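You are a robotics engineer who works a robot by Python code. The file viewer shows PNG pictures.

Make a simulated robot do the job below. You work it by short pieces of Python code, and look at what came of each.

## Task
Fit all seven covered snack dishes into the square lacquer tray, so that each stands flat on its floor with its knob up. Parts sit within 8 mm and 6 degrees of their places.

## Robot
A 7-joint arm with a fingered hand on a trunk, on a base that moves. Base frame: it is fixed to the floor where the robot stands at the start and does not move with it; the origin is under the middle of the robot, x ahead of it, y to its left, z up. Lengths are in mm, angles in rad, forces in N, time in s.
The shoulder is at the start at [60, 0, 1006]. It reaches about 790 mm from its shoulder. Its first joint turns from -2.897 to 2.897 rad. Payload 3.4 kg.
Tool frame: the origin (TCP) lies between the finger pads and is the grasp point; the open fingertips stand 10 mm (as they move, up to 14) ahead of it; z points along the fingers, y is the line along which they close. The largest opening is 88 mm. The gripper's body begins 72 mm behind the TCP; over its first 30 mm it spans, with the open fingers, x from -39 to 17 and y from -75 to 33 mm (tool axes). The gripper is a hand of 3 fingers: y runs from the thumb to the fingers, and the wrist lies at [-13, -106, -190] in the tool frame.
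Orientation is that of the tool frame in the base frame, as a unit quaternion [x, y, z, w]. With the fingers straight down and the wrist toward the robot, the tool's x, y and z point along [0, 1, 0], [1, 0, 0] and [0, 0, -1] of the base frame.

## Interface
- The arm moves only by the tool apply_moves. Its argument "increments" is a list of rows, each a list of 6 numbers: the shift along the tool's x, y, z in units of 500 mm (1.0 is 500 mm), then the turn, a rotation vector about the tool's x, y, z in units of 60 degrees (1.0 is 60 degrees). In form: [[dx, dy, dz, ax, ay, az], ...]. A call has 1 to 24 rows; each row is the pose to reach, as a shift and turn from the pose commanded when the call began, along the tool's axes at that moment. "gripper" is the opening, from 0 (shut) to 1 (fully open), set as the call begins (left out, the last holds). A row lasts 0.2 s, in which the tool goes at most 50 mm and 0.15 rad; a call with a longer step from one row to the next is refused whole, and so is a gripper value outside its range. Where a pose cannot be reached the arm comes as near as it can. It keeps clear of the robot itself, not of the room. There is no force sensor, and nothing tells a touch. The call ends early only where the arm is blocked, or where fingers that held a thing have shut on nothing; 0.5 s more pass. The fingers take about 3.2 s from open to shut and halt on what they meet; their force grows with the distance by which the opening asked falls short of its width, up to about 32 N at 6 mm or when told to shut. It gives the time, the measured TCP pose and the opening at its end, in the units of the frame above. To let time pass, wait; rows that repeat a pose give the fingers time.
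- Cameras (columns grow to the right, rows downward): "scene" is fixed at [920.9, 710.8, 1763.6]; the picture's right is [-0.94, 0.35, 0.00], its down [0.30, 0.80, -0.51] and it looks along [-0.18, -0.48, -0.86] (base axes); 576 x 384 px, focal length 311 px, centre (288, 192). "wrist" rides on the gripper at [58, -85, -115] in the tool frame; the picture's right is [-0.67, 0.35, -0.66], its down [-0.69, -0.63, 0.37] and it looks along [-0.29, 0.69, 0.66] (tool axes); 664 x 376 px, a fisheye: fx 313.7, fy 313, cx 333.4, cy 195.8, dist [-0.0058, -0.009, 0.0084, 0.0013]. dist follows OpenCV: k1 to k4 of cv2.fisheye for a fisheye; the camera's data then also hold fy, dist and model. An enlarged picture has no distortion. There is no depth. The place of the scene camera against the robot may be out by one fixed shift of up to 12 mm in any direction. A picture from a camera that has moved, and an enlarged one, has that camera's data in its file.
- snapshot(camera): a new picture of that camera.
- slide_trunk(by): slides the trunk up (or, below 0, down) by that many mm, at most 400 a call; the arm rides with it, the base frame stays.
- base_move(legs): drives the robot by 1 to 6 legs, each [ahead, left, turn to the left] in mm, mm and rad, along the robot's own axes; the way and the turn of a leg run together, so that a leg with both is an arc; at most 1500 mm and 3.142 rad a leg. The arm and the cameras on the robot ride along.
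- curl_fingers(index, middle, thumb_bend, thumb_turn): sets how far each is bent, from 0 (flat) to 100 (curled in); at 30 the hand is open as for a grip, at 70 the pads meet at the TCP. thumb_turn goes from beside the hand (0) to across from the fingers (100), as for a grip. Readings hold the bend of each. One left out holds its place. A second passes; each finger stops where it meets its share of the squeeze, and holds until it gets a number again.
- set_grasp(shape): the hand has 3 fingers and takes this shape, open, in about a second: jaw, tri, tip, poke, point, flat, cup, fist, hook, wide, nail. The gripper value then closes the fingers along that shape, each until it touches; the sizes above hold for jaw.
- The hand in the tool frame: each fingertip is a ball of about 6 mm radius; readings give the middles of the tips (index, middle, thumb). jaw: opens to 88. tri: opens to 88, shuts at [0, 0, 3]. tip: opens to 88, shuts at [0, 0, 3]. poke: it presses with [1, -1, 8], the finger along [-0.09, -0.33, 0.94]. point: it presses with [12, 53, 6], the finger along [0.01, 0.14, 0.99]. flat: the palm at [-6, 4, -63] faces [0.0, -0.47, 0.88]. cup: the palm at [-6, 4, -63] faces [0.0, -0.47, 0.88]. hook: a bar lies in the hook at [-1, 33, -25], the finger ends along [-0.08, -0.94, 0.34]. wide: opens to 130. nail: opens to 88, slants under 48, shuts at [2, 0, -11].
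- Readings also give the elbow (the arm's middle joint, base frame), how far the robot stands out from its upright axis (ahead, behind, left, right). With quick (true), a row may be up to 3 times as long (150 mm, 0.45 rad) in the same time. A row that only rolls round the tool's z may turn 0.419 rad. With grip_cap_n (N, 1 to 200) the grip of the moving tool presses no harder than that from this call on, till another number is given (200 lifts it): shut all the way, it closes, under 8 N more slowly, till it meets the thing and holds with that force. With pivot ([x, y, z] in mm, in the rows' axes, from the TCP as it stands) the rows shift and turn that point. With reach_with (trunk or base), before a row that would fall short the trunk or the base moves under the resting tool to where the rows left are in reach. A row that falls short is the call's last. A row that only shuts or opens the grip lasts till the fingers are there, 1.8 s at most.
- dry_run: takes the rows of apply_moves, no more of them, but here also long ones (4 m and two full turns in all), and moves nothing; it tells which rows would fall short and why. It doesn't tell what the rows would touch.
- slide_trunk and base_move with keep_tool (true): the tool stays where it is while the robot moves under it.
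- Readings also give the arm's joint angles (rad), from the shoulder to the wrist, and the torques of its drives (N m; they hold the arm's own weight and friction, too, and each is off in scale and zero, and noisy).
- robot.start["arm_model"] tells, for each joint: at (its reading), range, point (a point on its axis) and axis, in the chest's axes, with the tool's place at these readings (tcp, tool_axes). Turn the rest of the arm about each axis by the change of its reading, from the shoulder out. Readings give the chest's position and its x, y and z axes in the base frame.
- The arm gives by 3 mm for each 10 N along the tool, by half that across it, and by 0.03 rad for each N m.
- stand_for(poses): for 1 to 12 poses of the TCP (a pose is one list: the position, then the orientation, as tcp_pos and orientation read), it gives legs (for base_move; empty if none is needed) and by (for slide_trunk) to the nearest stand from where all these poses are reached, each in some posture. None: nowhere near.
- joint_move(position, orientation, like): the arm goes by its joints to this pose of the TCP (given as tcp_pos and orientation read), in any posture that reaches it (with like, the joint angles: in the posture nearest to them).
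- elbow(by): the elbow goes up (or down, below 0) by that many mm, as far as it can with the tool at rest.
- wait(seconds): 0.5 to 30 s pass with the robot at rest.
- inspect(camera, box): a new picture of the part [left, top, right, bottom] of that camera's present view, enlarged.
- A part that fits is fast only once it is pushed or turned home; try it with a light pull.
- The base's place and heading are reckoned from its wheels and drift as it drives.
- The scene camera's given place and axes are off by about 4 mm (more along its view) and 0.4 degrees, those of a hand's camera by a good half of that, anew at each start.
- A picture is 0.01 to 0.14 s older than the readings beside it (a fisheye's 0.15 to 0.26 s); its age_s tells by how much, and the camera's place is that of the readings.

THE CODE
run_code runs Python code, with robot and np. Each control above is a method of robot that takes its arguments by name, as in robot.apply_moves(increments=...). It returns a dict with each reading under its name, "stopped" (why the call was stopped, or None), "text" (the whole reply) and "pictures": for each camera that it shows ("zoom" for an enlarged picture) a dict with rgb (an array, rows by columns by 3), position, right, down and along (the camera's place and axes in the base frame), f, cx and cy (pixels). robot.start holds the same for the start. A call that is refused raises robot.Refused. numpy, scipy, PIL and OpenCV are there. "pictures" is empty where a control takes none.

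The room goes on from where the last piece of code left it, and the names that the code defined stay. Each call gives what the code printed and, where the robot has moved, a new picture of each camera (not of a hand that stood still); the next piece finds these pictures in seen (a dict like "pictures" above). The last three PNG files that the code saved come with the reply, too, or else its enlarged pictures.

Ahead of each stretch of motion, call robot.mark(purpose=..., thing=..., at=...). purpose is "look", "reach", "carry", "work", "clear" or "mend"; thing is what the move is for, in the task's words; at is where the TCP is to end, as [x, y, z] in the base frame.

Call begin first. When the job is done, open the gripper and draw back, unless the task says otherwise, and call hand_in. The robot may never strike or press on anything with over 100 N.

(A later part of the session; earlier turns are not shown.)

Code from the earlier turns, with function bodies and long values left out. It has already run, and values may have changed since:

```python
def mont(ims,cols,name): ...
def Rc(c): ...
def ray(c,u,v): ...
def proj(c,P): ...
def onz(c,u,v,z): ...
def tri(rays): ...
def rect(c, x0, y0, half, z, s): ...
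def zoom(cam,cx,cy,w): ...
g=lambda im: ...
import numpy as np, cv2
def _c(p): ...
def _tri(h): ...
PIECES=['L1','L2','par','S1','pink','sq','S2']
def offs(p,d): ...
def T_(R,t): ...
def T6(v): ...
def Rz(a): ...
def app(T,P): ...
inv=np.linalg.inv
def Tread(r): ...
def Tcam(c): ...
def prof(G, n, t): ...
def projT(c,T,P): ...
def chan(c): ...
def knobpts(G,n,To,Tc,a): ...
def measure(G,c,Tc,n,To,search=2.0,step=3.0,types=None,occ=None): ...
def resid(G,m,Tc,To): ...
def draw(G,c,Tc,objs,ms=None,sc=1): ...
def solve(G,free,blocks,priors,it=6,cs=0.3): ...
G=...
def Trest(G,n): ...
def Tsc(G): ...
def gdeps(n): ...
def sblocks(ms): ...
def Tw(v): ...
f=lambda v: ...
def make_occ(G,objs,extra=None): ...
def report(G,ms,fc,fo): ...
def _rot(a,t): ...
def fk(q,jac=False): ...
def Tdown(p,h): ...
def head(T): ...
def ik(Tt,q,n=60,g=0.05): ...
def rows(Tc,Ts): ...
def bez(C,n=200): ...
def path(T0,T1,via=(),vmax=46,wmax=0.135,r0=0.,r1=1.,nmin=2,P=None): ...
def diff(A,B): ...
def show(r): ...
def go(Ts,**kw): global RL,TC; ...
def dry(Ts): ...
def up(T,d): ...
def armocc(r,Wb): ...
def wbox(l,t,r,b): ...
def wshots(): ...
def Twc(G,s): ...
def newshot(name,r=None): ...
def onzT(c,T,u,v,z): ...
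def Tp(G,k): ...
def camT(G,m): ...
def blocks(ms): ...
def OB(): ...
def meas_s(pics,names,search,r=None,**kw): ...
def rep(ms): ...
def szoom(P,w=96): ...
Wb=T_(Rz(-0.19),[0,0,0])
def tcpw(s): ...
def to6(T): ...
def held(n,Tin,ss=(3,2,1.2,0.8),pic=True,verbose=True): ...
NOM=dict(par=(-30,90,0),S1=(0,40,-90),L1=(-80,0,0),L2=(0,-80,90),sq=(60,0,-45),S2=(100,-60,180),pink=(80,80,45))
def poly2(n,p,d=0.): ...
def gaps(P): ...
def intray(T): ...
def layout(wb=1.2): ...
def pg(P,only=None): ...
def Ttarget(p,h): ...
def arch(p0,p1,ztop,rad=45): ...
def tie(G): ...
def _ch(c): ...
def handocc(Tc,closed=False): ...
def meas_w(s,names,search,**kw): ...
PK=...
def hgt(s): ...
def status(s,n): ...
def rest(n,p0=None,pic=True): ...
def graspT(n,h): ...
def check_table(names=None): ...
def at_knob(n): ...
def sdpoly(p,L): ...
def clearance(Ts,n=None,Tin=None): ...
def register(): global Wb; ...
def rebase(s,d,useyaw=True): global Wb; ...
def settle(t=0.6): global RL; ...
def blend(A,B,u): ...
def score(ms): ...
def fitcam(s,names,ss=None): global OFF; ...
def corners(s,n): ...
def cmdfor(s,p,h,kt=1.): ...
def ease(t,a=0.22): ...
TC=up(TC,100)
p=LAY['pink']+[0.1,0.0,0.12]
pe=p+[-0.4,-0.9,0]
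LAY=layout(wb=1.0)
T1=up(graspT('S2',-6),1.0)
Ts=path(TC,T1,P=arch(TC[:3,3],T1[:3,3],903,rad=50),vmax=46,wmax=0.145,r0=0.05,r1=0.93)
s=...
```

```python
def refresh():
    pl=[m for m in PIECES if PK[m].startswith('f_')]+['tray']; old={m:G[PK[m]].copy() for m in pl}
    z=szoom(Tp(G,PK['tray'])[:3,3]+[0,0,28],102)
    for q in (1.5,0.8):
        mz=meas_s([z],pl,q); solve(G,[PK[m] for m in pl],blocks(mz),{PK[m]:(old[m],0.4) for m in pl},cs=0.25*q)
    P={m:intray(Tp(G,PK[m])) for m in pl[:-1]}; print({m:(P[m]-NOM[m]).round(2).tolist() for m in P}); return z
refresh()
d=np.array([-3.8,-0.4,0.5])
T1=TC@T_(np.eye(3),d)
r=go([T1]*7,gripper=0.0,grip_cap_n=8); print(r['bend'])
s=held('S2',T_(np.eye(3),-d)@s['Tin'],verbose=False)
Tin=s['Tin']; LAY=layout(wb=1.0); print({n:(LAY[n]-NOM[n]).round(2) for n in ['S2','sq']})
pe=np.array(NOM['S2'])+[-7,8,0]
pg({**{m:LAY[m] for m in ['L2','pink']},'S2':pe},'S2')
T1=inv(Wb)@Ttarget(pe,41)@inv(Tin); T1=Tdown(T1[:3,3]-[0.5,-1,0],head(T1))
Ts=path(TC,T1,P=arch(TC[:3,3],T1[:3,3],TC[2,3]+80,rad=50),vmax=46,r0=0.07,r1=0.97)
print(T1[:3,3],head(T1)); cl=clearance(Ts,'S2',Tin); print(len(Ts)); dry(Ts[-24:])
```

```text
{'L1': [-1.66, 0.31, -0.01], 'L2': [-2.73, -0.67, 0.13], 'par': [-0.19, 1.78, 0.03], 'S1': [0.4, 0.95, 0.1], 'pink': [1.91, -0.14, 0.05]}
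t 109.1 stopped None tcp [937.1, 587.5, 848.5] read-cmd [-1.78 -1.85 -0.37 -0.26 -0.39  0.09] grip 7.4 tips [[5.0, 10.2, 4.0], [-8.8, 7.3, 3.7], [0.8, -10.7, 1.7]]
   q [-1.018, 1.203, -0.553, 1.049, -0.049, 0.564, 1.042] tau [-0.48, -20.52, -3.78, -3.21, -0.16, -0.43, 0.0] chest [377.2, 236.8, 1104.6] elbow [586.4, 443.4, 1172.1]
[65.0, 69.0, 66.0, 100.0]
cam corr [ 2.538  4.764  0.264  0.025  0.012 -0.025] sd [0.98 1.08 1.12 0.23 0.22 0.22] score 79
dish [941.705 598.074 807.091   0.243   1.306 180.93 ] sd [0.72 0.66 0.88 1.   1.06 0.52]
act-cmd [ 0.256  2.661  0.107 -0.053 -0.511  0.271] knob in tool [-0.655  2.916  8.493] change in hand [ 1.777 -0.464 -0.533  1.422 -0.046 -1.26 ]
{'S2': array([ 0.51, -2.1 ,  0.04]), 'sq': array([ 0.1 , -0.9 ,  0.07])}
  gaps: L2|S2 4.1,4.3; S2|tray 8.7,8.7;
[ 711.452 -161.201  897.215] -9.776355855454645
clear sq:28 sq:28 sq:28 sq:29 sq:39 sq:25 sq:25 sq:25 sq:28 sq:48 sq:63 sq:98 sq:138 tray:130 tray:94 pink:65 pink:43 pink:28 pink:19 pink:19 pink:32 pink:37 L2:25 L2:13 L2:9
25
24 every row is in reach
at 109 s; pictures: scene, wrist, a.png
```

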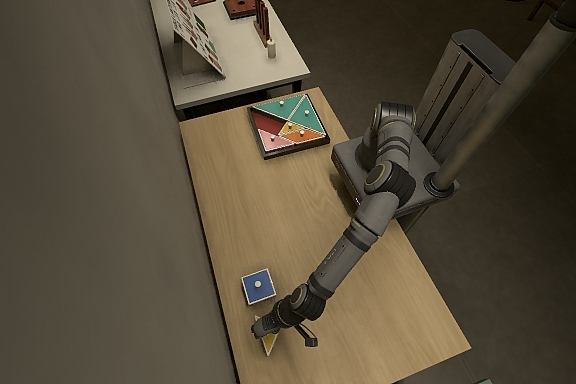

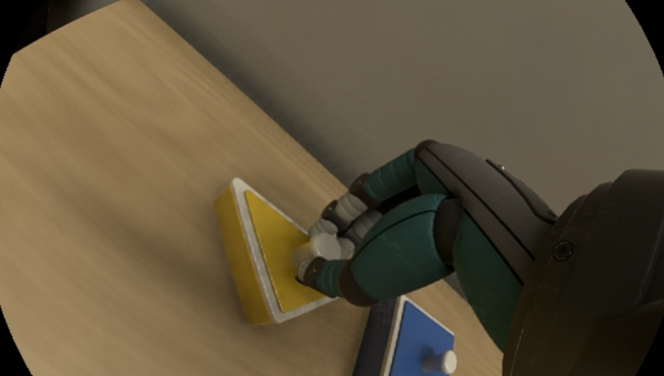

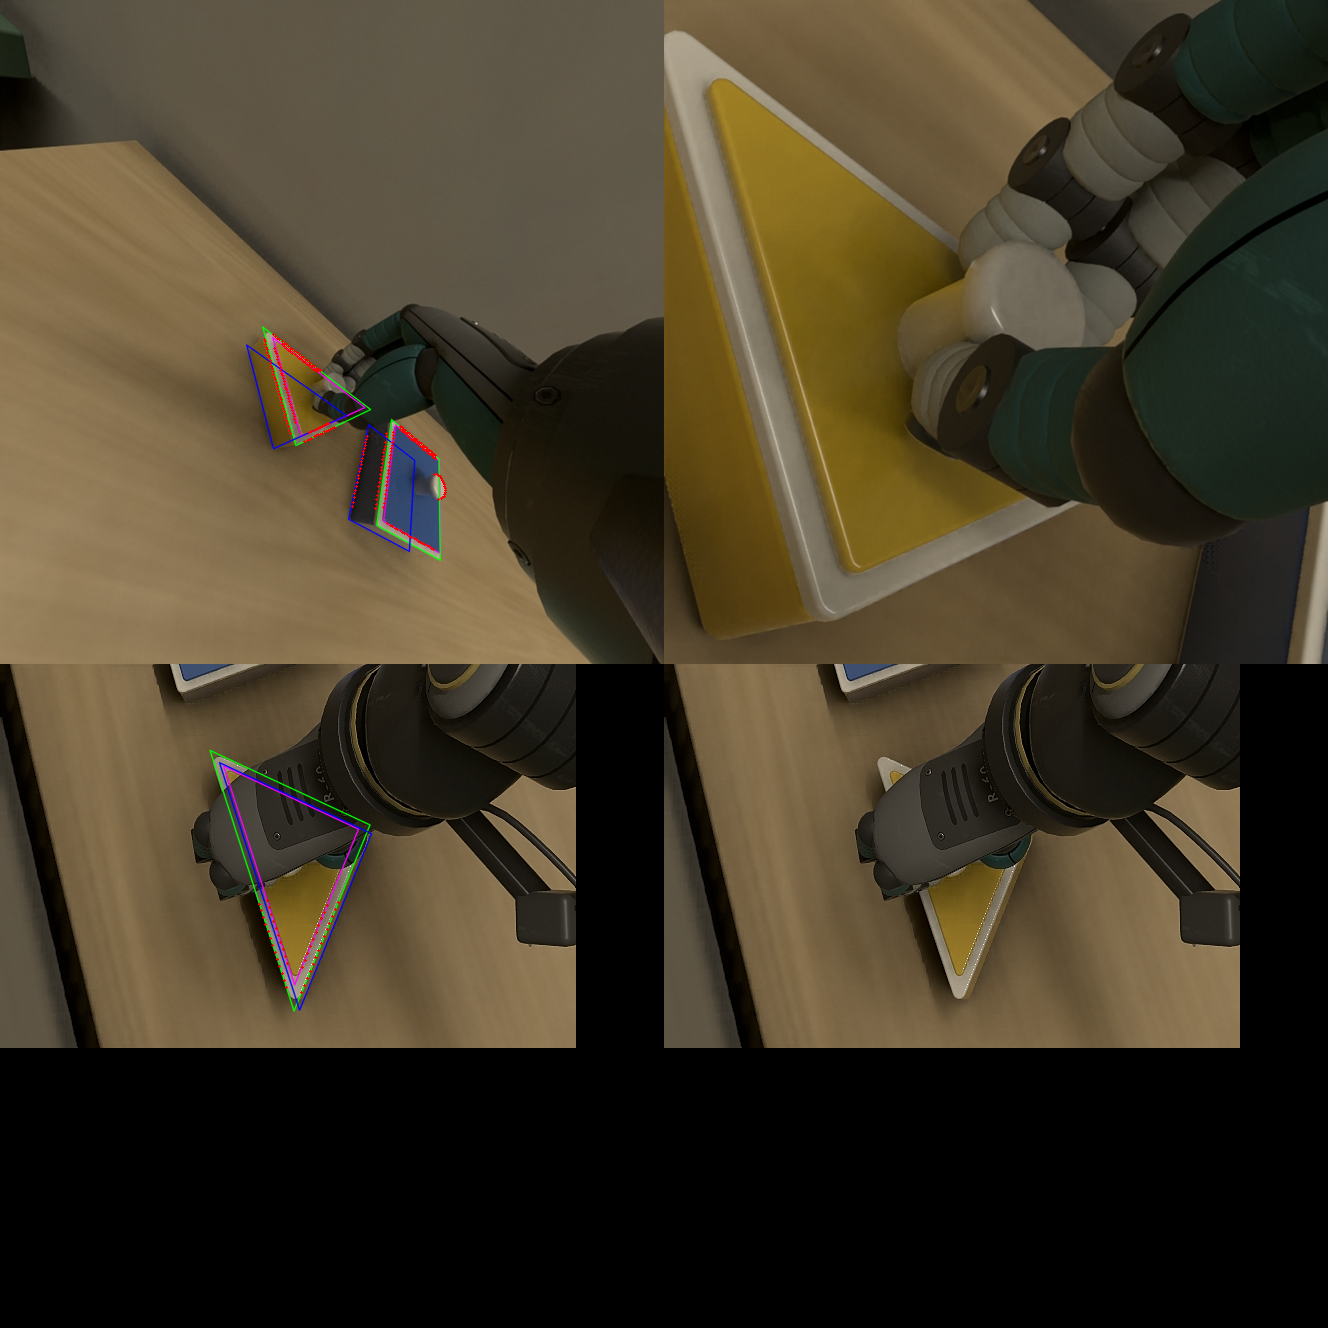

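```python
T1=up(T1,1.5)
Ts=path(TC,T1,P=arch(TC[:3,3],T1[:3,3],TC[2,3]+79,rad=55),vmax=47.5,r0=0.07,r1=0.97); cl=clearance(Ts,'S2',Tin)
if len(Ts)<=24 and dry(Ts):
    robot.mark(purpose='carry',thing='second small yellow triangle snack dish',at=(inv(Wb)@Ttarget(LAY['S2'],0)@inv(Tin))[:3,3].tolist())
    r=go(Ts); settle(0.5); OFF=np.array([0.5,-1,0.])
    s=held('S2',Tin,ss=(6,5,4,3,2,1.2,0.8)); status(s,'S2'); print('from entry',intray(s['To'])-pe); print(corners(s,'S2')); check_table(['tray','L2','S1','pink'])
```

```text
clear sq:28 sq:28 sq:28 sq:29 sq:32 sq:24 sq:24 sq:24 sq:31 sq:50 sq:76 sq:116 tray:148 tray:108 tray:76 pink:48 pink:38 pink:18 pink:18 pink:28 pink:37 L2:27 L2:14 L2:10
24 every row is in reach
t 115.3 stopped None tcp [710.2, -163.0, 897.3] read-cmd [-1.25 -1.8  -1.41 -0.01 -0.16  0.12] grip 6.6 tips [[4.9, 10.9, 2.7], [-9.6, 5.9, 2.3], [0.6, -10.5, 3.1]]
   q [0.773, 0.733, -0.504, 1.716, -1.791, -0.855, 1.203] tau [-0.81, -17.17, -2.45, -3.1, 0.53, -0.3, 0.06] chest [377.3, 234.0, 1104.5] elbow [568.2, 86.6, 1279.7]
t 115.8 [66.0, 70.0, 67.0, 100.0] 6.6
cam corr [ 0.288  2.274  0.794 -0.056 -0.067 -0.052] sd [0.47 0.43 0.25 0.11 0.14 0.08] score 395

  L1: lb 2(14)-0.09 | lf 0(8)-0.04 2(15)-0.32 | rb 2(17)-0.11 | 
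  L2: knob -1(8)+0.60 | lb 1(88)+0.12 | lf 0(17)-0.16 2(113)+0.25 | rb 1(91)-0.13 | 
  S1: knob -1(7)-0.41 | lb 0(19)+0.01 1(13)-0.01 2(9)+0.17 | rb 0(23)-0.17 1(15)-0.10 2(9)+0.17 | 
  S2: lb 0(30)+0.07 1(54)-0.00 | lf 2(81)-0.03 | rb 0(39)-0.16 1(54)-0.00 | rf 2(94)-0.05 | 
  par: lb 2(6)+0.04 | lf 1(9)-0.03 | rb 2(9)-0.07 | rf 1(2)+0.29 | 
  pink: knob -1(17)+0.10 | lb 0(16)+0.05 2(50)+0.16 | lf 1(42)-0.41 | rb 0(16)-0.09 2(57)-0.07 | rf 1(41)+0.25 | 
  tray: flo 1(6)-0.03 | out 0(96)-0.01 1(67)-0.07 2(16)-0.15 | 

  S2: knob -1(4)+0.48 | lb 0(2)-0.02 | lf 1(16)+0.04 2(18)+0.06 | rb 0(3)-0.34 | rf 1(23)-0.04 2(23)+0.17 | 
dish [ 708.611 -153.178  857.277    1.245    2.737  176.039] sd [0.51 0.6  0.4  0.87 0.8  0.5 ]
act-cmd [-0.702  0.283 -0.239 -0.107 -0.261  0.084] knob in tool [-0.61   2.994  7.843] change in hand [ 0.563 -0.91  -0.698  1.357  0.666  0.937]
off target [-10.97  12.2   -0.88] height 42.89 tilt [1.245 2.737]
  gaps: L2|S2 2.1,3.5; sq|S2 -14.4,-13.2; S2|tray 13.2,11.5;
from entry [-3.462  2.099 -0.842]
[[  53.996  -49.395   44.635]
 [ 105.601 -102.594   41.093]
 [ 107.19     2.312   43.02 ]]
tray moved [ 0.01 -0.03  0.01] good edges 203 of 203
L2 moved [ 0.05 -0.01 -0.  ] good edges 201 of 203
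S1 moved [ 0.07 -0.04  0.08] good edges 105 of 116
pink moved [ 0.01 -0.09 -0.04] good edges 221 of 224
at 116 s; pictures: scene, wrist, a.png
```

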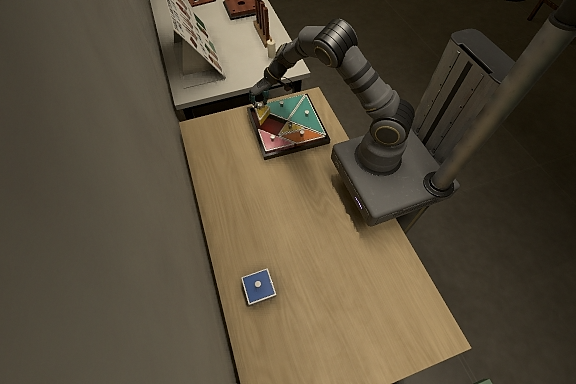

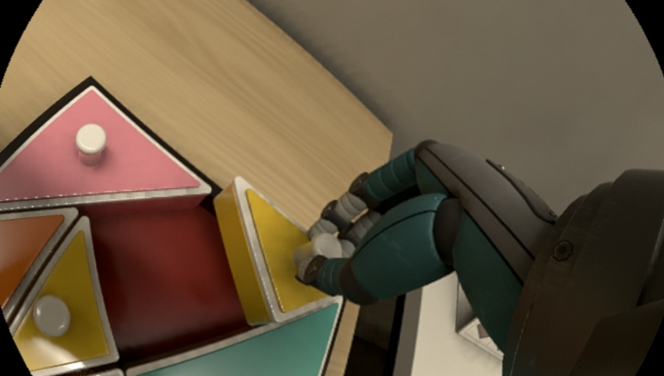

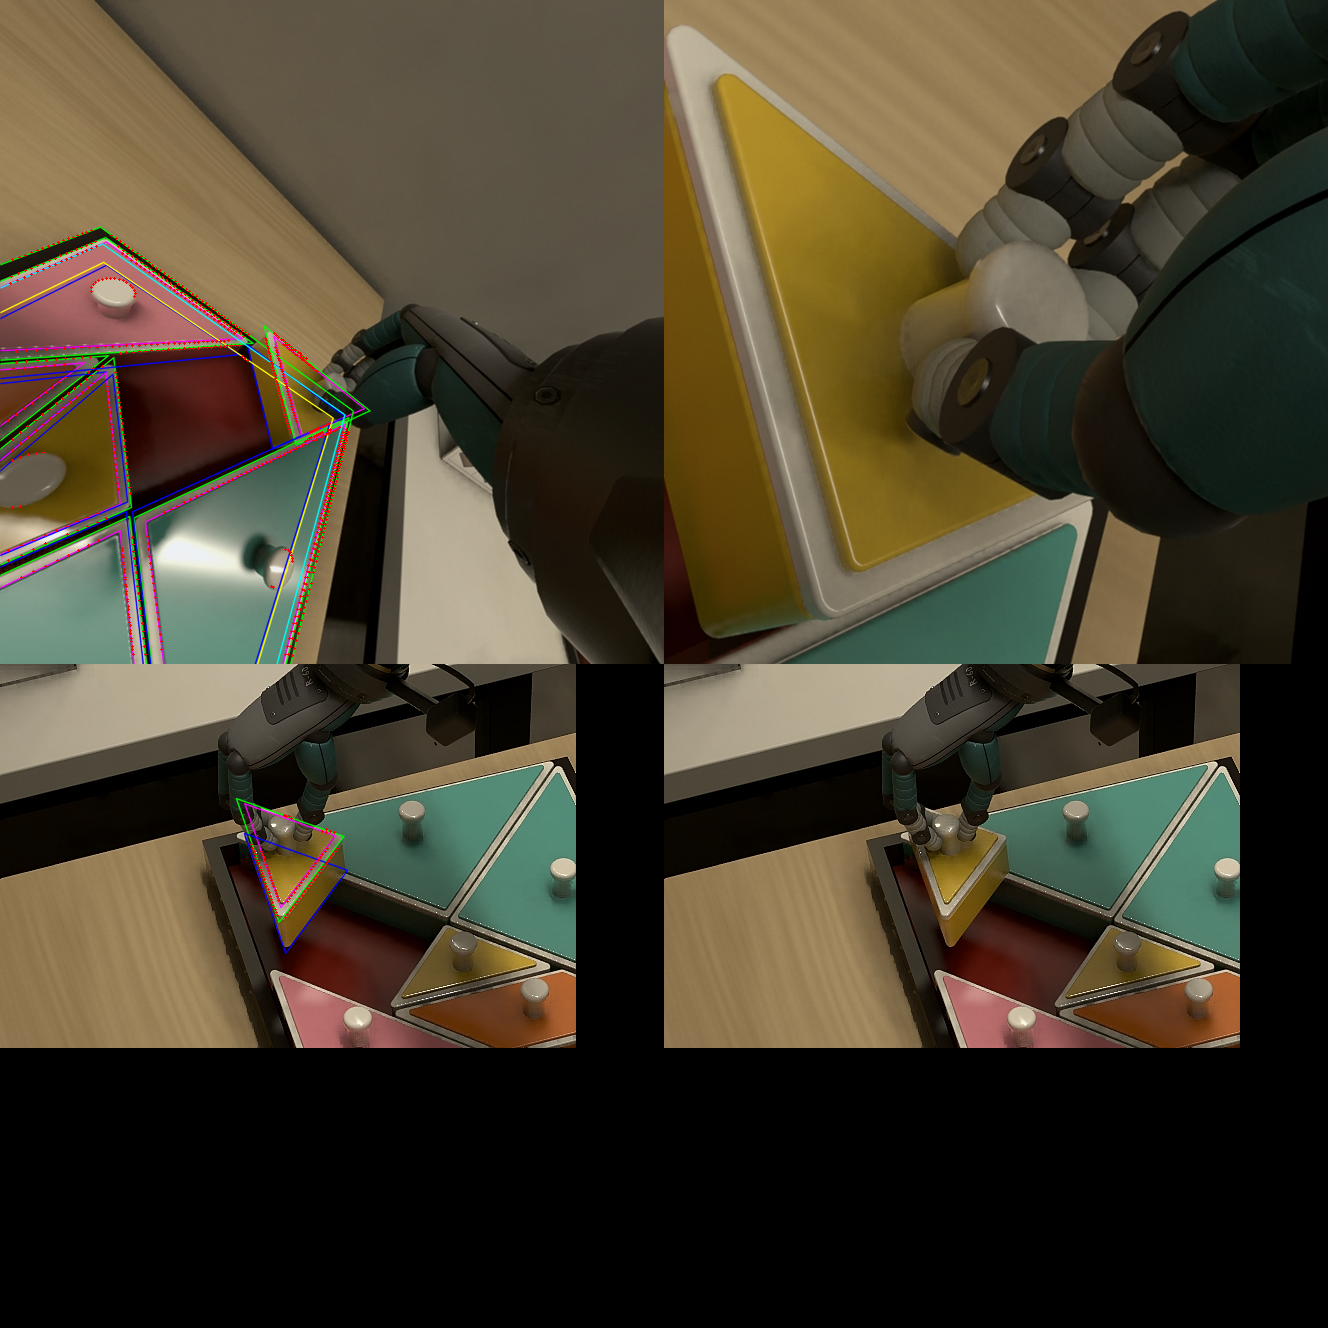

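```python
pe=np.array(NOM['S2'])+[-3.8,5.7,0]; pm=np.array(NOM['S2'])+[-1.5,2.0,0]
T1=cmdfor(s,pe,34)
Ts=[blend(TC,T1,u) for u in (0.2,0.6,1)]+[cmdfor(s,pe,h) for h in (28,21.5,15)]+[cmdfor(s,pe*0.7+pm*0.3,9),cmdfor(s,pe*0.2+pm*0.8,5),cmdfor(s,pm,3.5)]
clearance(Ts,'S2',inv(Wb@s['cmd'])@s['To'])
if dry(Ts):
    r=go(Ts); settle(0.5)
    s=held('S2',s['Tin']); status(s,'S2'); print('from aim',intray(s['To'])-pm); print(corners(s,'S2'))
```

```text
clear L2:8 L2:6 L2:5 L2:5 L2:5 L2:5 L2:4 tray:4 tray:3
9 every row is in reach
t 117.9 stopped None tcp [716.8, -169.6, 858.7] read-cmd [-0.79 -0.9  -0.55  0.14 -0.25 -0.07] grip 6.6 tips [[4.9, 10.9, 2.7], [-9.6, 5.9, 2.3], [0.6, -10.5, 3.1]]
   q [0.84, 0.848, -0.433, 1.677, -1.644, -0.841, 1.038] tau [-0.33, -16.69, -2.17, -2.89, 0.61, -0.48, 0.02] chest [377.3, 233.9, 1104.5] elbow [572.6, 68.9, 1254.8]
t 118.4 [66.0, 70.0, 67.0, 100.0] 6.5
cam corr [ 0.975  2.216 -0.511 -0.065  0.069 -0.099] sd [0.42 0.44 0.25 0.11 0.14 0.1 ] score 298

  L1: lf 0(2)+0.02 2(4)-0.15 | 
  L2: knob -1(15)-0.24 | lb 1(54)+0.17 | lf 0(7)-0.00 2(92)+0.15 | rb 1(59)-0.13 | rf 2(2)-0.59 | 
  S1: lb 1(4)+0.00 2(2)+0.26 | lf 0(18)-0.10 | rb 0(23)-0.14 1(6)-0.16 2(3)+0.12 | rf 0(6)-0.56 | 
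  S2: lb 0(30)+0.15 1(54)+0.08 | lf 2(81)-0.03 | rb 0(51)-0.01 1(68)-0.04 | rf 2(94)-0.05 | 
  par: rb 2(3)-0.12 | rf 1(2)+0.13 | 
  pink: bot 1(8)-0.31 | knob -1(17)+0.01 | lb 0(8)+0.02 2(48)+0.18 | lf 1(41)-0.21 | rb 0(8)-0.05 2(57)+0.06 | rf 1(38)+0.42 | 
  tray: out 0(6)-0.28 1(128)-0.08 2(8)-0.18 | 

  S2: knob -1(2)-0.18 | lb 0(1)+0.08 | lf 1(16)-0.02 2(18)+0.11 | rb 0(3)-0.05 | rf 1(11)+0.26 2(23)+0.58 | 
dish [ 717.589 -160.938  817.344    0.134   -0.333  176.338] sd [0.46 0.54 0.36 0.77 0.72 0.47]
act-cmd [-0.113  1.043 -1.046  0.068 -0.145 -0.193] knob in tool [-0.732  2.684  7.597] change in hand [-0.098  0.02  -0.229 -0.445  0.018  0.272]
off target [-1.59  4.94 -0.58] height 2.95 tilt [ 0.134 -0.333]
  gaps: L2|S2 4.1,5.0; sq|S2 -2.5,-1.7; S2|tray 3.4,2.3;
from aim [ 0.425  0.839 -0.543]
[[  63.339  -56.824    2.752]
 [ 115.307 -109.787    2.907]
 [ 116.3     -4.856    3.191]]
at 118 s; pictures: scene, wrist, a.png
```

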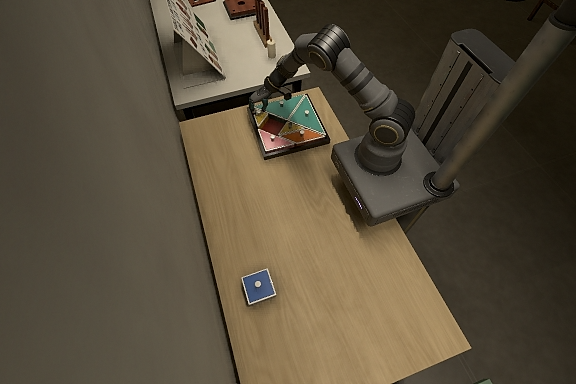

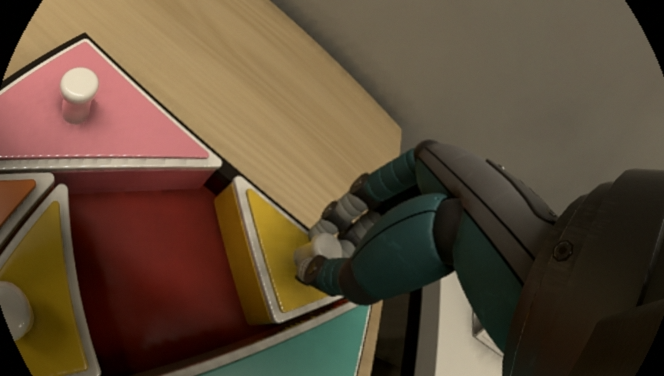

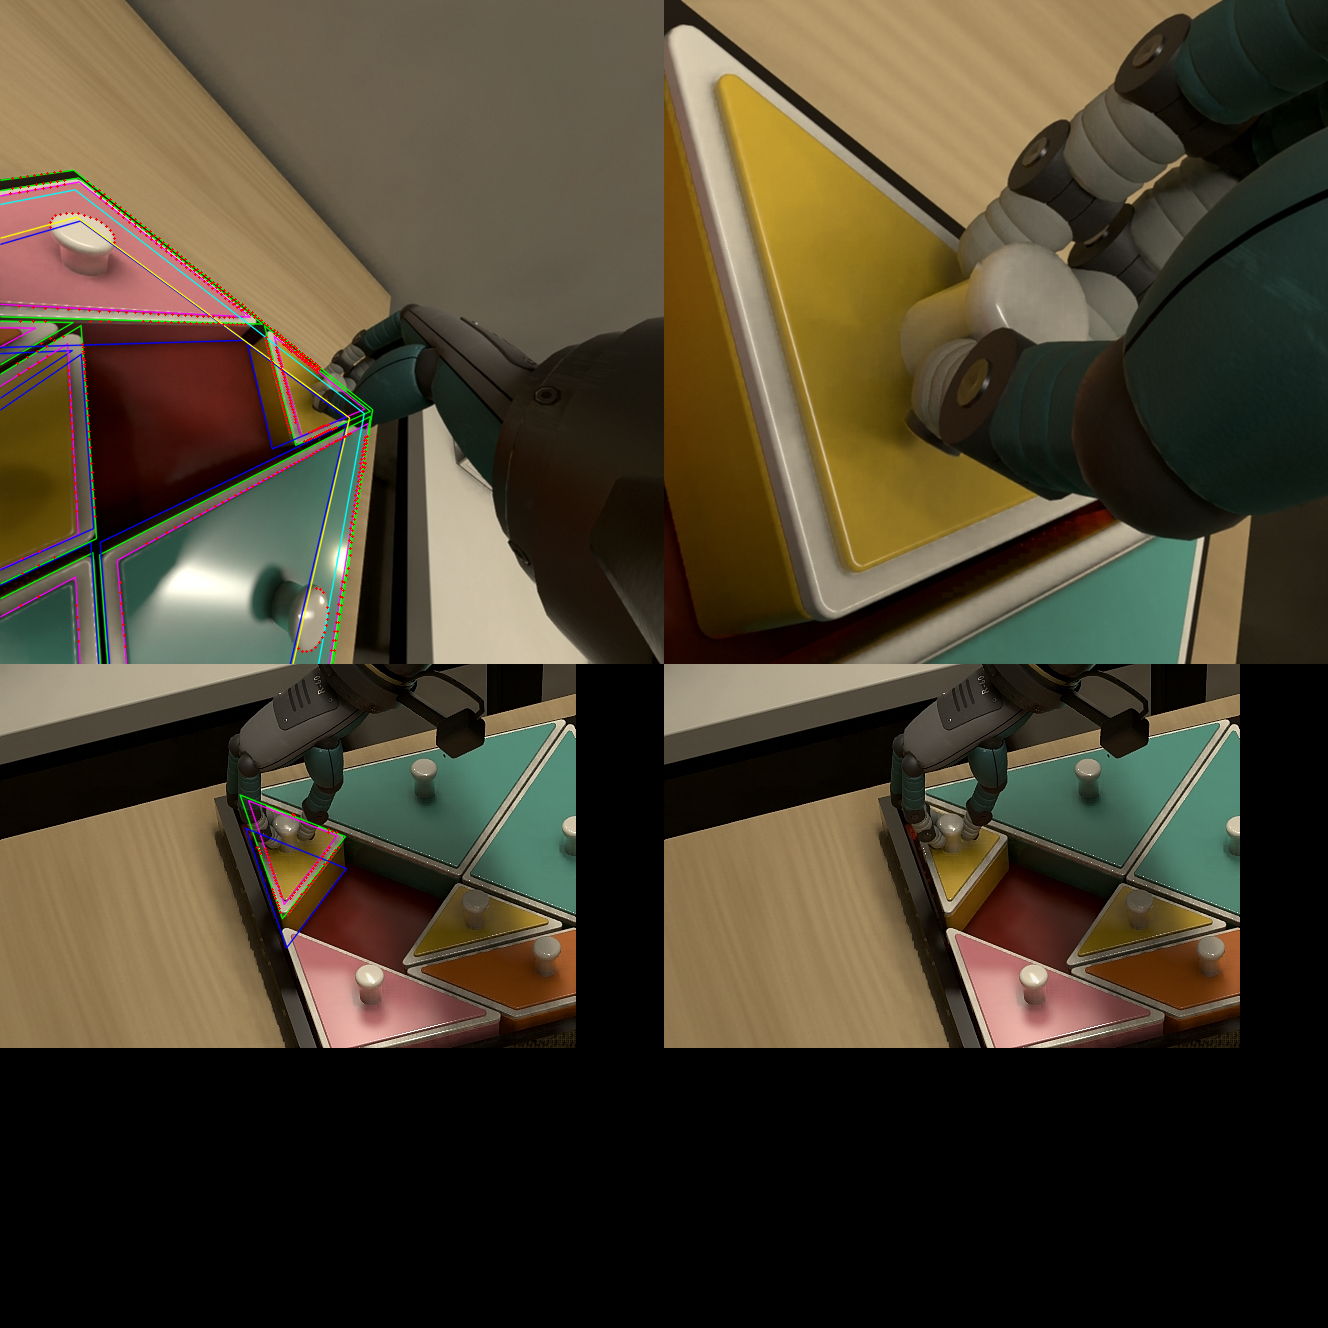

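```python
LAY['S2']=np.array(NOM['S2'])+[1.2,-3.7,0]
p=LAY['S2']
T1=cmdfor(s,p,2.0); T2=cmdfor(s,p,0.1)
r=go([blend(TC,T1,0.45),T1,T2,T2]); print(r['bend'])
s=held('S2',s['Tin'],verbose=False); status(s,'S2'); print(corners(s,'S2'))
```

```text
t 119.6 stopped None tcp [718.0, -177.6, 855.8] read-cmd [-1.83 -2.35 -0.62 -0.2  -0.38 -0.21] grip 6.0 tips [[4.9, 10.9, 2.7], [-9.6, 5.9, 2.3], [0.6, -10.5, 3.1]]
   q [0.846, 0.873, -0.433, 1.639, -1.651, -0.846, 1.044] tau [-0.31, -17.1, -2.42, -3.13, 0.88, -0.02, -0.11] chest [377.3, 234.1, 1104.5] elbow [571.1, 61.0, 1247.4]
[66.0, 70.0, 67.0, 100.0]
cam corr [ 0.903  3.764  0.747 -0.037  0.047 -0.013] sd [0.43 0.46 0.25 0.12 0.14 0.1 ] score 285
dish [ 719.214 -166.902  815.334    0.695   -0.732  177.803] sd [0.45 0.52 0.33 0.73 0.7  0.46]
act-cmd [-1.035  1.293  0.1   -0.216 -0.316 -0.208] knob in tool [-0.756  2.729  7.926] change in hand [ 0.749  0.342  0.324 -0.426  1.095 -0.878]
off target [-0.33  0.67  0.92] height 0.94 tilt [ 0.695 -0.732]
  gaps: L2|S2 2.7,1.6; sq|S2 3.6,2.5; S2|tray 0.0,1.8;
[[  65.292  -63.598    0.506]
 [ 118.598 -115.214    0.49 ]
 [ 116.9    -10.3      1.812]]
at 120 s; pictures: scene, wrist, a.png
```

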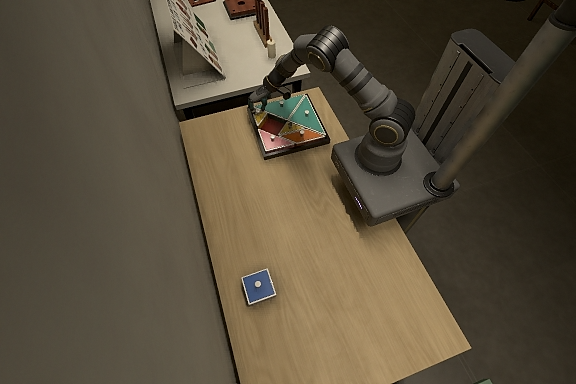

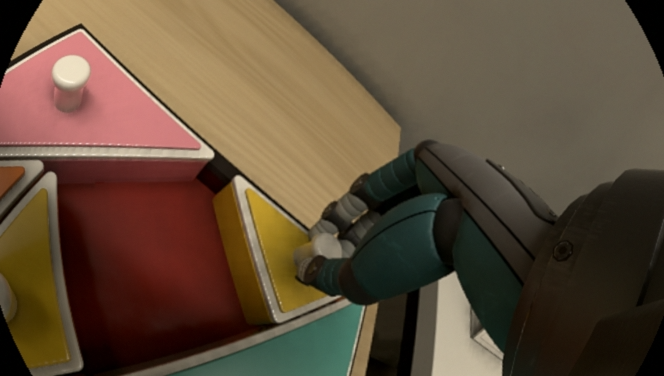

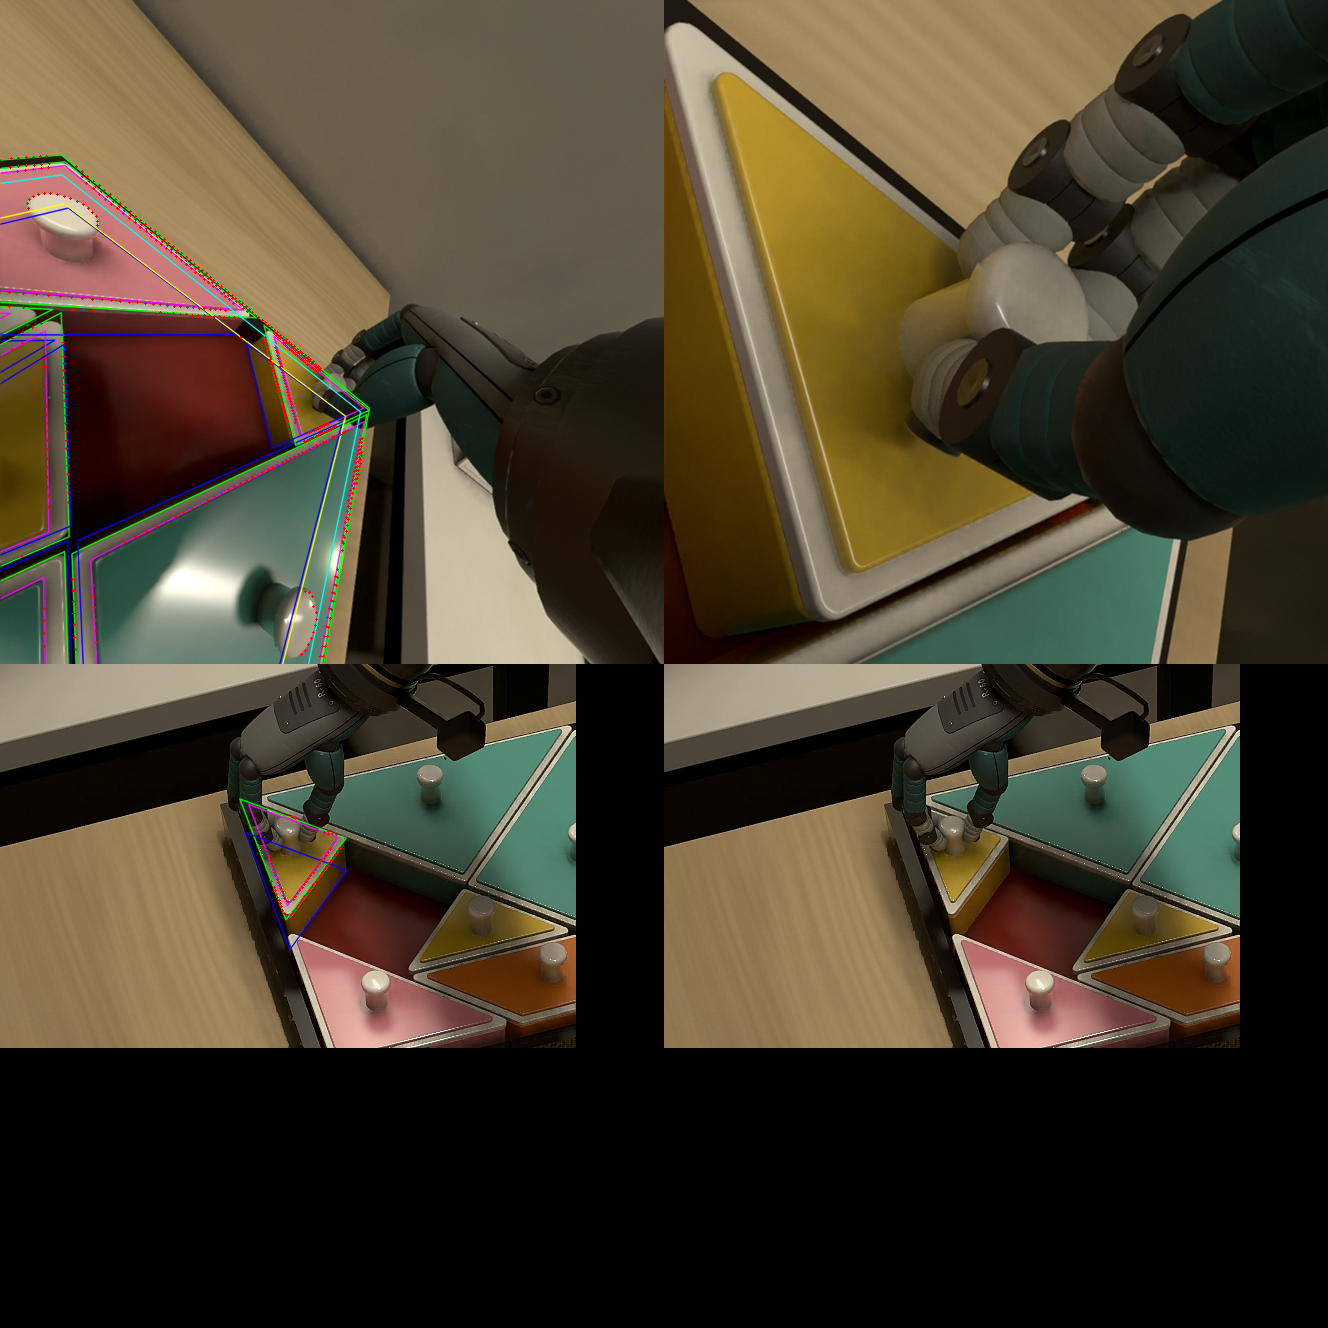

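```python
T1=blend(TC,cmdfor(s,p,0.2,0.),0.7)
robot.mark(purpose='clear',thing='second small yellow triangle snack dish',at=(TC[:3,3]+[0,0,50]).tolist())
r=go([T1]*7,gripper=0.38)
s=rest('S2'); rep([m for m in s['ms'] if m['n']=='S2']); rep([m for m in s['mz'] if m['n']=='S2'])
LAY=layout(wb=1.0); print({n:(LAY[n]-NOM[n]).round(2) for n in LAY}); pg(LAY,'sq')
print('knob in tool',app(inv(tcpw(s))@Tp(G,'f_S2'),np.array([[0,0,42.]]))); check_table()
```

```text
t 121.0 stopped None tcp [719.4, -178.2, 855.3] read-cmd [-1.03 -2.87 -0.6  -0.2  -0.54 -0.05] grip 32.4 tips [[5.3, 22.6, 3.6], [-10.1, 22.7, 2.7], [0.0, -23.7, 2.5]]
   q [0.845, 0.873, -0.431, 1.641, -1.646, -0.84, 1.047] tau [-0.56, -16.86, -2.14, -2.5, 0.53, -0.39, -0.03] chest [377.3, 234.0, 1104.5] elbow [571.1, 61.0, 1247.4]
cam corr [ 0.619  3.575  0.074 -0.04   0.117 -0.024] sd [0.46 0.48 0.25 0.12 0.15 0.11] score 256
tray moved [0.033 0.021 0.004] act-cmd [-0.605  0.615 -0.645 -0.234 -0.395 -0.03 ]
L1 from nominal [-1.7   0.25 -0.02] moved [-0.01 -0.04 -0.01] sd [0.08 0.13 0.06]
L2 from nominal [-2.72 -0.68  0.14] moved [0.05 0.01 0.01] sd [0.17 0.11 0.09]
par from nominal [-0.23  1.75  0.01] moved [-0.02 -0.01 -0.01] sd [0.19 0.11 0.12]
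S1 from nominal [0.41 0.94 0.19] moved [0.05 0.01 0.1 ] sd [0.16 0.12 0.26]
pink from nominal [ 1.82 -0.13  0.02] moved [-0.06  0.04 -0.03] sd [0.12 0.13 0.11]
S2 from nominal [ 0.69 -3.02  1.16] moved [-0.14  0.04  0.24] sd [0.17 0.21 0.34]
  gaps: L1|L2 1.5,1.0; L1|par 3.3,3.3; L1|S1 3.3,3.0; L1|tray 0.1,0.0; L2|S2 2.7,1.4; L2|tray 0.8,1.3; par|S1 2.2,1.9; par|pink 1.3,1.3; par|tray -0.0,0.0; pink|tray 1.9,1.9; pink|tray -0.1,-0.1; S2|tray -0.0,2.2;

  S2: lb 1(36)+0.09 | lf 2(54)-0.04 | rb 0(6)+0.18 1(44)+0.01 | rf 2(61)-0.03 | 

  S2: knob -1(12)+0.19 | lb 0(5)+0.11 | lf 1(15)-0.32 2(18)+0.03 | rb 0(5)-0.08 | rf 1(8)+0.19 2(23)+0.58 | 
{'L1': array([-1.7 ,  0.25, -0.02]), 'L2': array([-2.72, -0.68,  0.14]), 'par': array([-0.23,  1.75,  0.01]), 'S1': array([0.41, 0.94, 0.19]), 'pink': array([ 1.82, -0.13,  0.02]), 'S2': array([   0.69,   -3.02, -358.84]), 'sq': array([ 0.16, -1.06,  0.48])}
  gaps: L2|sq 3.3,2.8; S1|sq 2.7,2.3; pink|sq 3.4,2.8; sq|S2 3.1,2.2;
knob in tool [[0.462 1.909 7.539]]
sq moved [ 0.   -0.02 -0.01] good edges 167 of 173
at 121 s; pictures: scene, wrist, a.png
```

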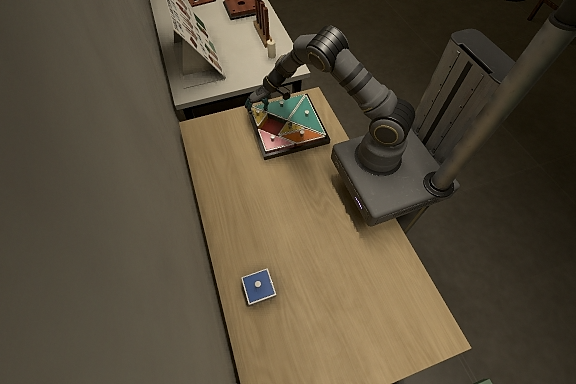

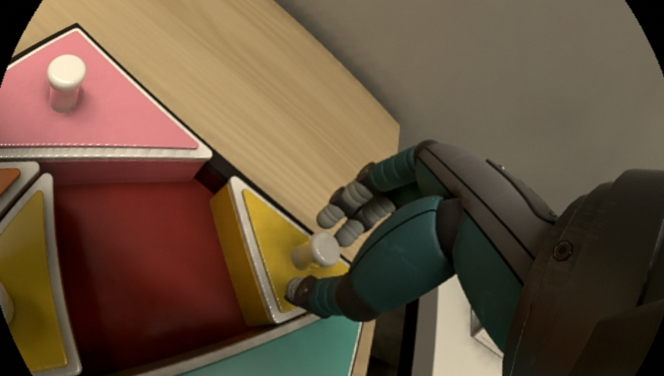

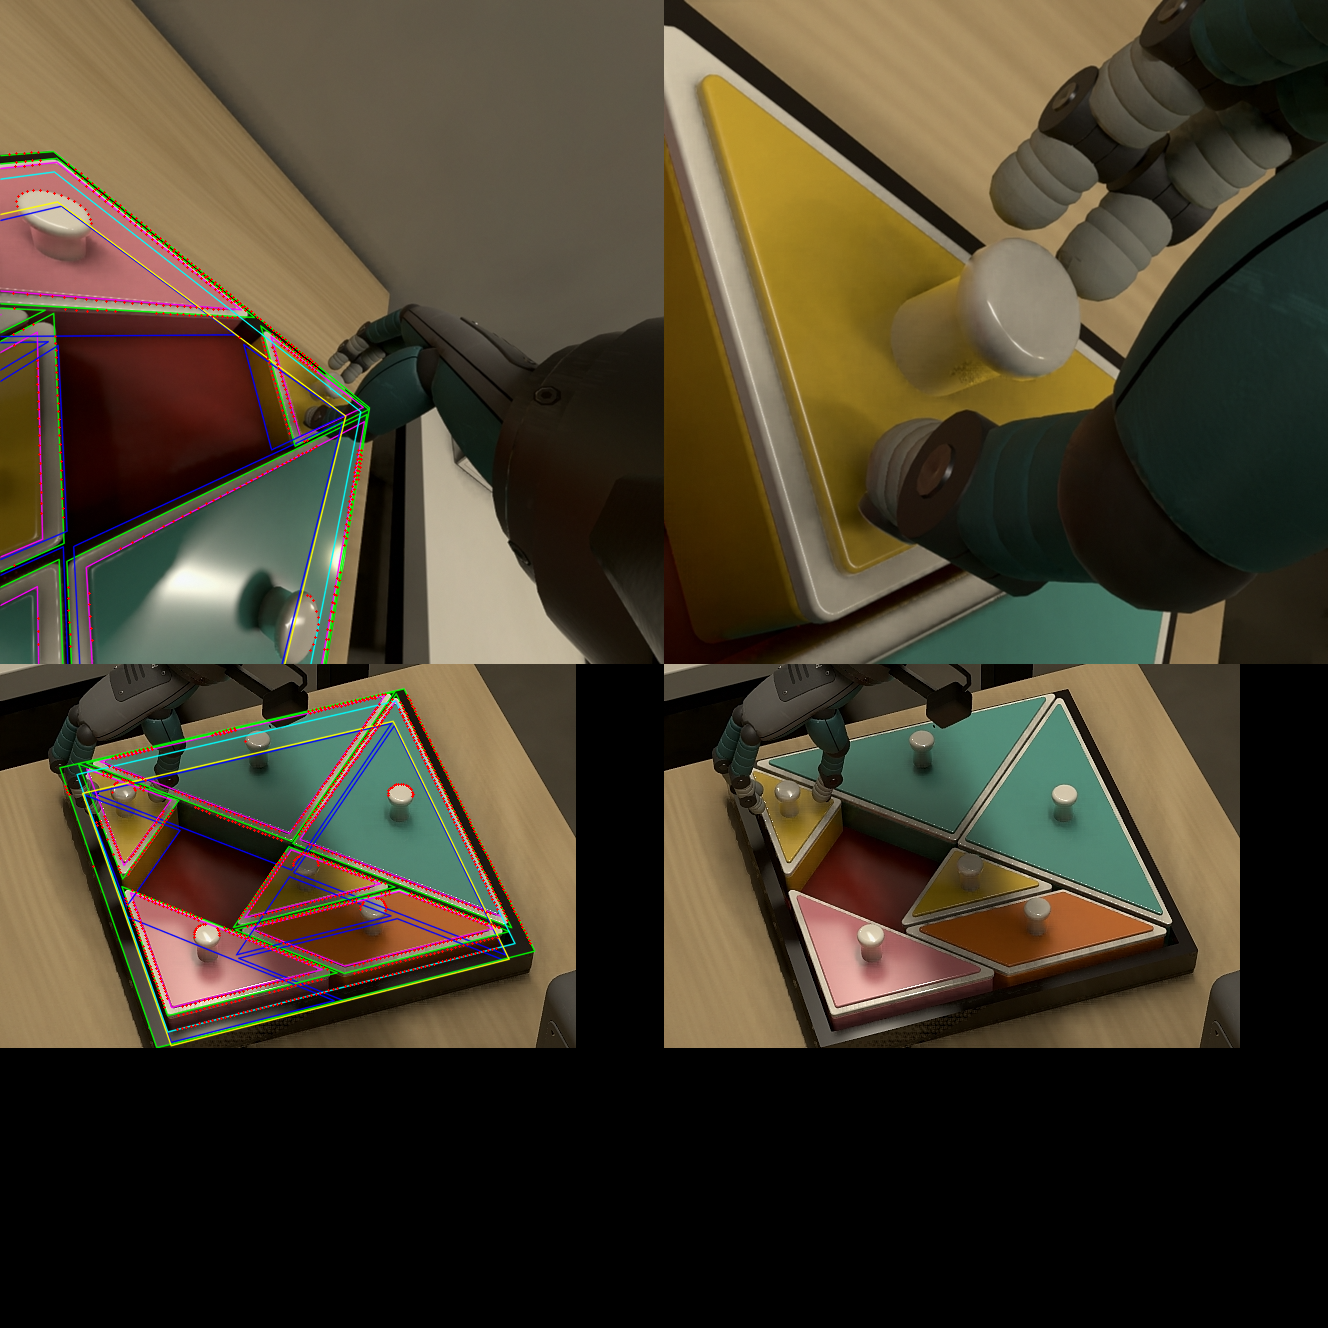

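```python
KN=np.array([-2.5,2.4,8.8])
T1=up(graspT('sq',16),0.5); T1[:2,3]-=[0.8,3.0]
Ts=path(TC,T1,P=arch(TC[:3,3],T1[:3,3],905,rad=45),vmax=46,wmax=0.145,r0=0.05,r1=0.9)
cl=clearance(Ts)
if dry(Ts):
    robot.mark(purpose='reach',thing='blue square snack dish',at=T1[:3,3].tolist())
    r=go(Ts); settle(0.5); OFF=np.array([0.8,3,0]); s=at_knob('sq'); check_table(['tray','L1','L2','S1','par','pink','S2'])
```

```text
clear S2:9 S2:13 S2:19 S2:35 pink:56 pink:40 pink:40 pink:57 pink:74 tray:106 tray:142 tray:182 sq:169 sq:130 sq:95 sq:70 sq:45 sq:31 sq:12 sq:10 sq:9
21 every row is in reach
t 126.6 stopped None tcp [921.7, 461.5, 845.9] read-cmd [-0.85 -0.47 -2.97 -0.12 -0.34 -0.06] grip 32.7 tips [[5.3, 22.6, 3.6], [-10.1, 22.7, 2.7], [0.0, -23.7, 2.5]]
   q [-0.599, 0.81, -0.188, 1.689, -0.567, 0.017, 0.801] tau [-0.6, -17.67, -1.28, -2.52, 0.08, -0.57, -0.03] chest [377.6, 236.1, 1105.1] elbow [615.5, 348.9, 1261.8]
t 127.1 [55.0, 55.0, 56.0, 100.0] 32.7
sq moved [ 0.02 -0.13  0.  ] good edges 58 of 58
cam corr [ 1.774  2.839  0.852  0.009  0.028 -0.022] sd [0.64 0.69 0.65 0.23 0.22 0.2 ] score 106

  sq: bot 3(28)-0.09 | lb 0(10)+0.10 1(5)+0.05 2(36)+0.07 | lf 3(32)+0.47 | rb 0(12)-0.10 1(6)-0.02 2(38)-0.14 | rf 3(27)-0.18 | 
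act-cmd [ 0.636  2.259 -2.071 -0.107 -0.315 -0.083] knob in tool [-1.805  2.73   7.248] off [ 0.695  0.33  -1.552]
tray moved [-0.02 -0.06  0.  ] good edges 169 of 169
L1 moved [ 0.04 -0.04  0.01] good edges 294 of 306
L2 moved [-0.03 -0.02 -0.  ] good edges 280 of 281
S1 moved [-0.04 -0.07 -0.09] good edges 108 of 117
par moved [-0.02 -0.04 -0.02] good edges 194 of 197
pink moved [ 0.1  -0.14  0.03] good edges 206 of 217
S2 moved [ 0.12 -0.13 -0.1 ] good edges 107 of 137
at 127 s; pictures: scene, wrist, a.png
```

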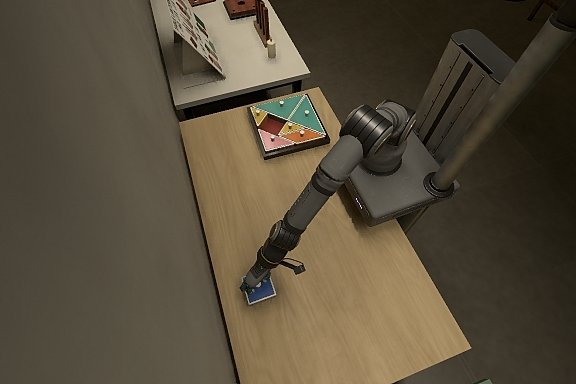

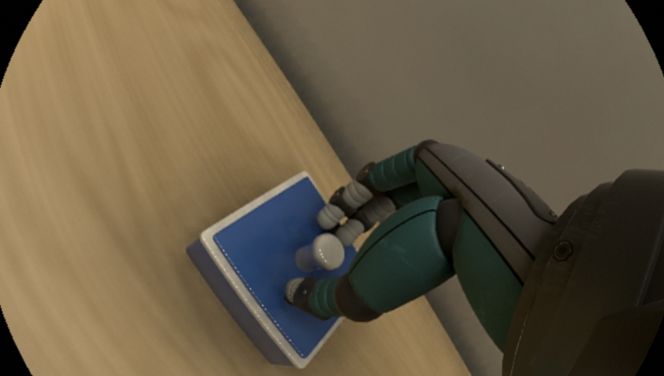

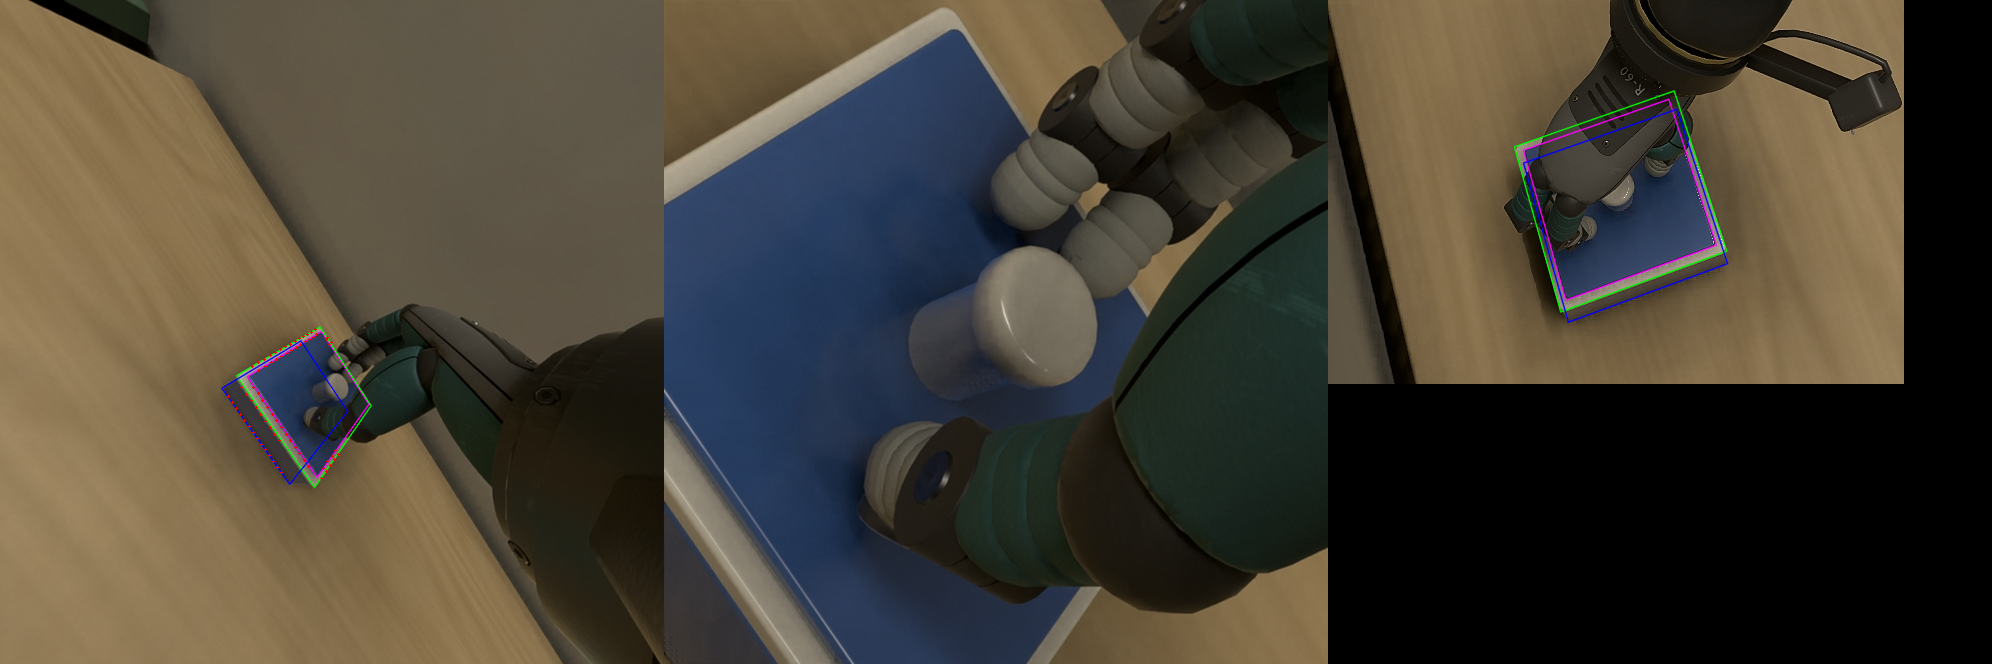

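```python
refresh()
d=np.array([0.3,0.2,-1.2])
T1=TC@T_(np.eye(3),d)
r=go([T1]*7,gripper=0.0,grip_cap_n=8); print(r['bend'])
s=held('sq',T_(np.eye(3),-d)@s['Tin'],verbose=False)
Tin=s['Tin']; LAY=layout(wb=1.0); print((LAY['sq']-NOM['sq']).round(2)); pg(LAY,'sq')
T1=inv(Wb)@Ttarget(LAY['sq'],43)@inv(Tin); T1=Tdown(T1[:3,3]-[-0.3,1,0],head(T1))
Ts=path(TC,T1,P=arch(TC[:3,3],T1[:3,3],TC[2,3]+80,rad=45),vmax=44,r0=0.07,r1=0.92)
print(T1[:3,3],head(T1)); cl=clearance(Ts,'sq',Tin); print(len(Ts)); dry(Ts[-24:])
```

```text
{'L1': [-1.67, 0.27, -0.01], 'L2': [-2.72, -0.68, 0.14], 'par': [-0.23, 1.77, 0.01], 'S1': [0.42, 0.94, 0.14], 'pink': [1.91, -0.15, 0.06], 'S2': [0.77, -3.03, -358.88]}
t 129.1 stopped None tcp [922.2, 461.8, 847.6] read-cmd [-0.46 -0.51 -2.47 -0.12 -0.34 -0.06] grip 6.3 tips [[5.9, 9.1, 3.7], [-7.9, 9.4, 2.9], [-0.2, -10.5, 3.4]]
   q [-0.597, 0.808, -0.187, 1.689, -0.567, 0.019, 0.799] tau [-0.37, -17.12, -1.46, -3.16, 0.07, -0.54, -0.03] chest [377.7, 236.2, 1105.1] elbow [615.5, 349.4, 1262.5]
[66.0, 67.0, 67.0, 100.0]
cam corr [1.761 2.428 1.056 0.    0.    0.   ] sd [3.   3.   3.   0.25 0.25 0.25] score 0
dish [926.97  469.701 806.077   0.3     0.145  -0.711] sd [0.41 0.76 2.03 0.85 0.67 0.38]
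act-cmd [ 0.827  2.162 -2.211  0.016 -0.428  0.016] knob in tool [-2.803  2.863  8.379] change in hand [-0.521  0.186 -0.071  0.198  0.244 -0.291]
[ 0.23 -1.06  0.46]
  gaps: L2|sq 3.3,2.9; S1|sq 2.8,2.3; pink|sq 3.4,2.8; sq|S2 3.1,2.3;
[ 684.044 -107.924  899.154] -30.92819043822901
clear tray:420 tray:420 tray:419 tray:412 tray:375 tray:335 tray:295 tray:255 tray:214 tray:172 tray:131 tray:93 pink:60 pink:41 pink:19 pink:18 pink:19 pink:18 pink:17 S2:15 S2:11
21
21 every row is in reach
at 129 s; pictures: scene, wrist, a.png
```

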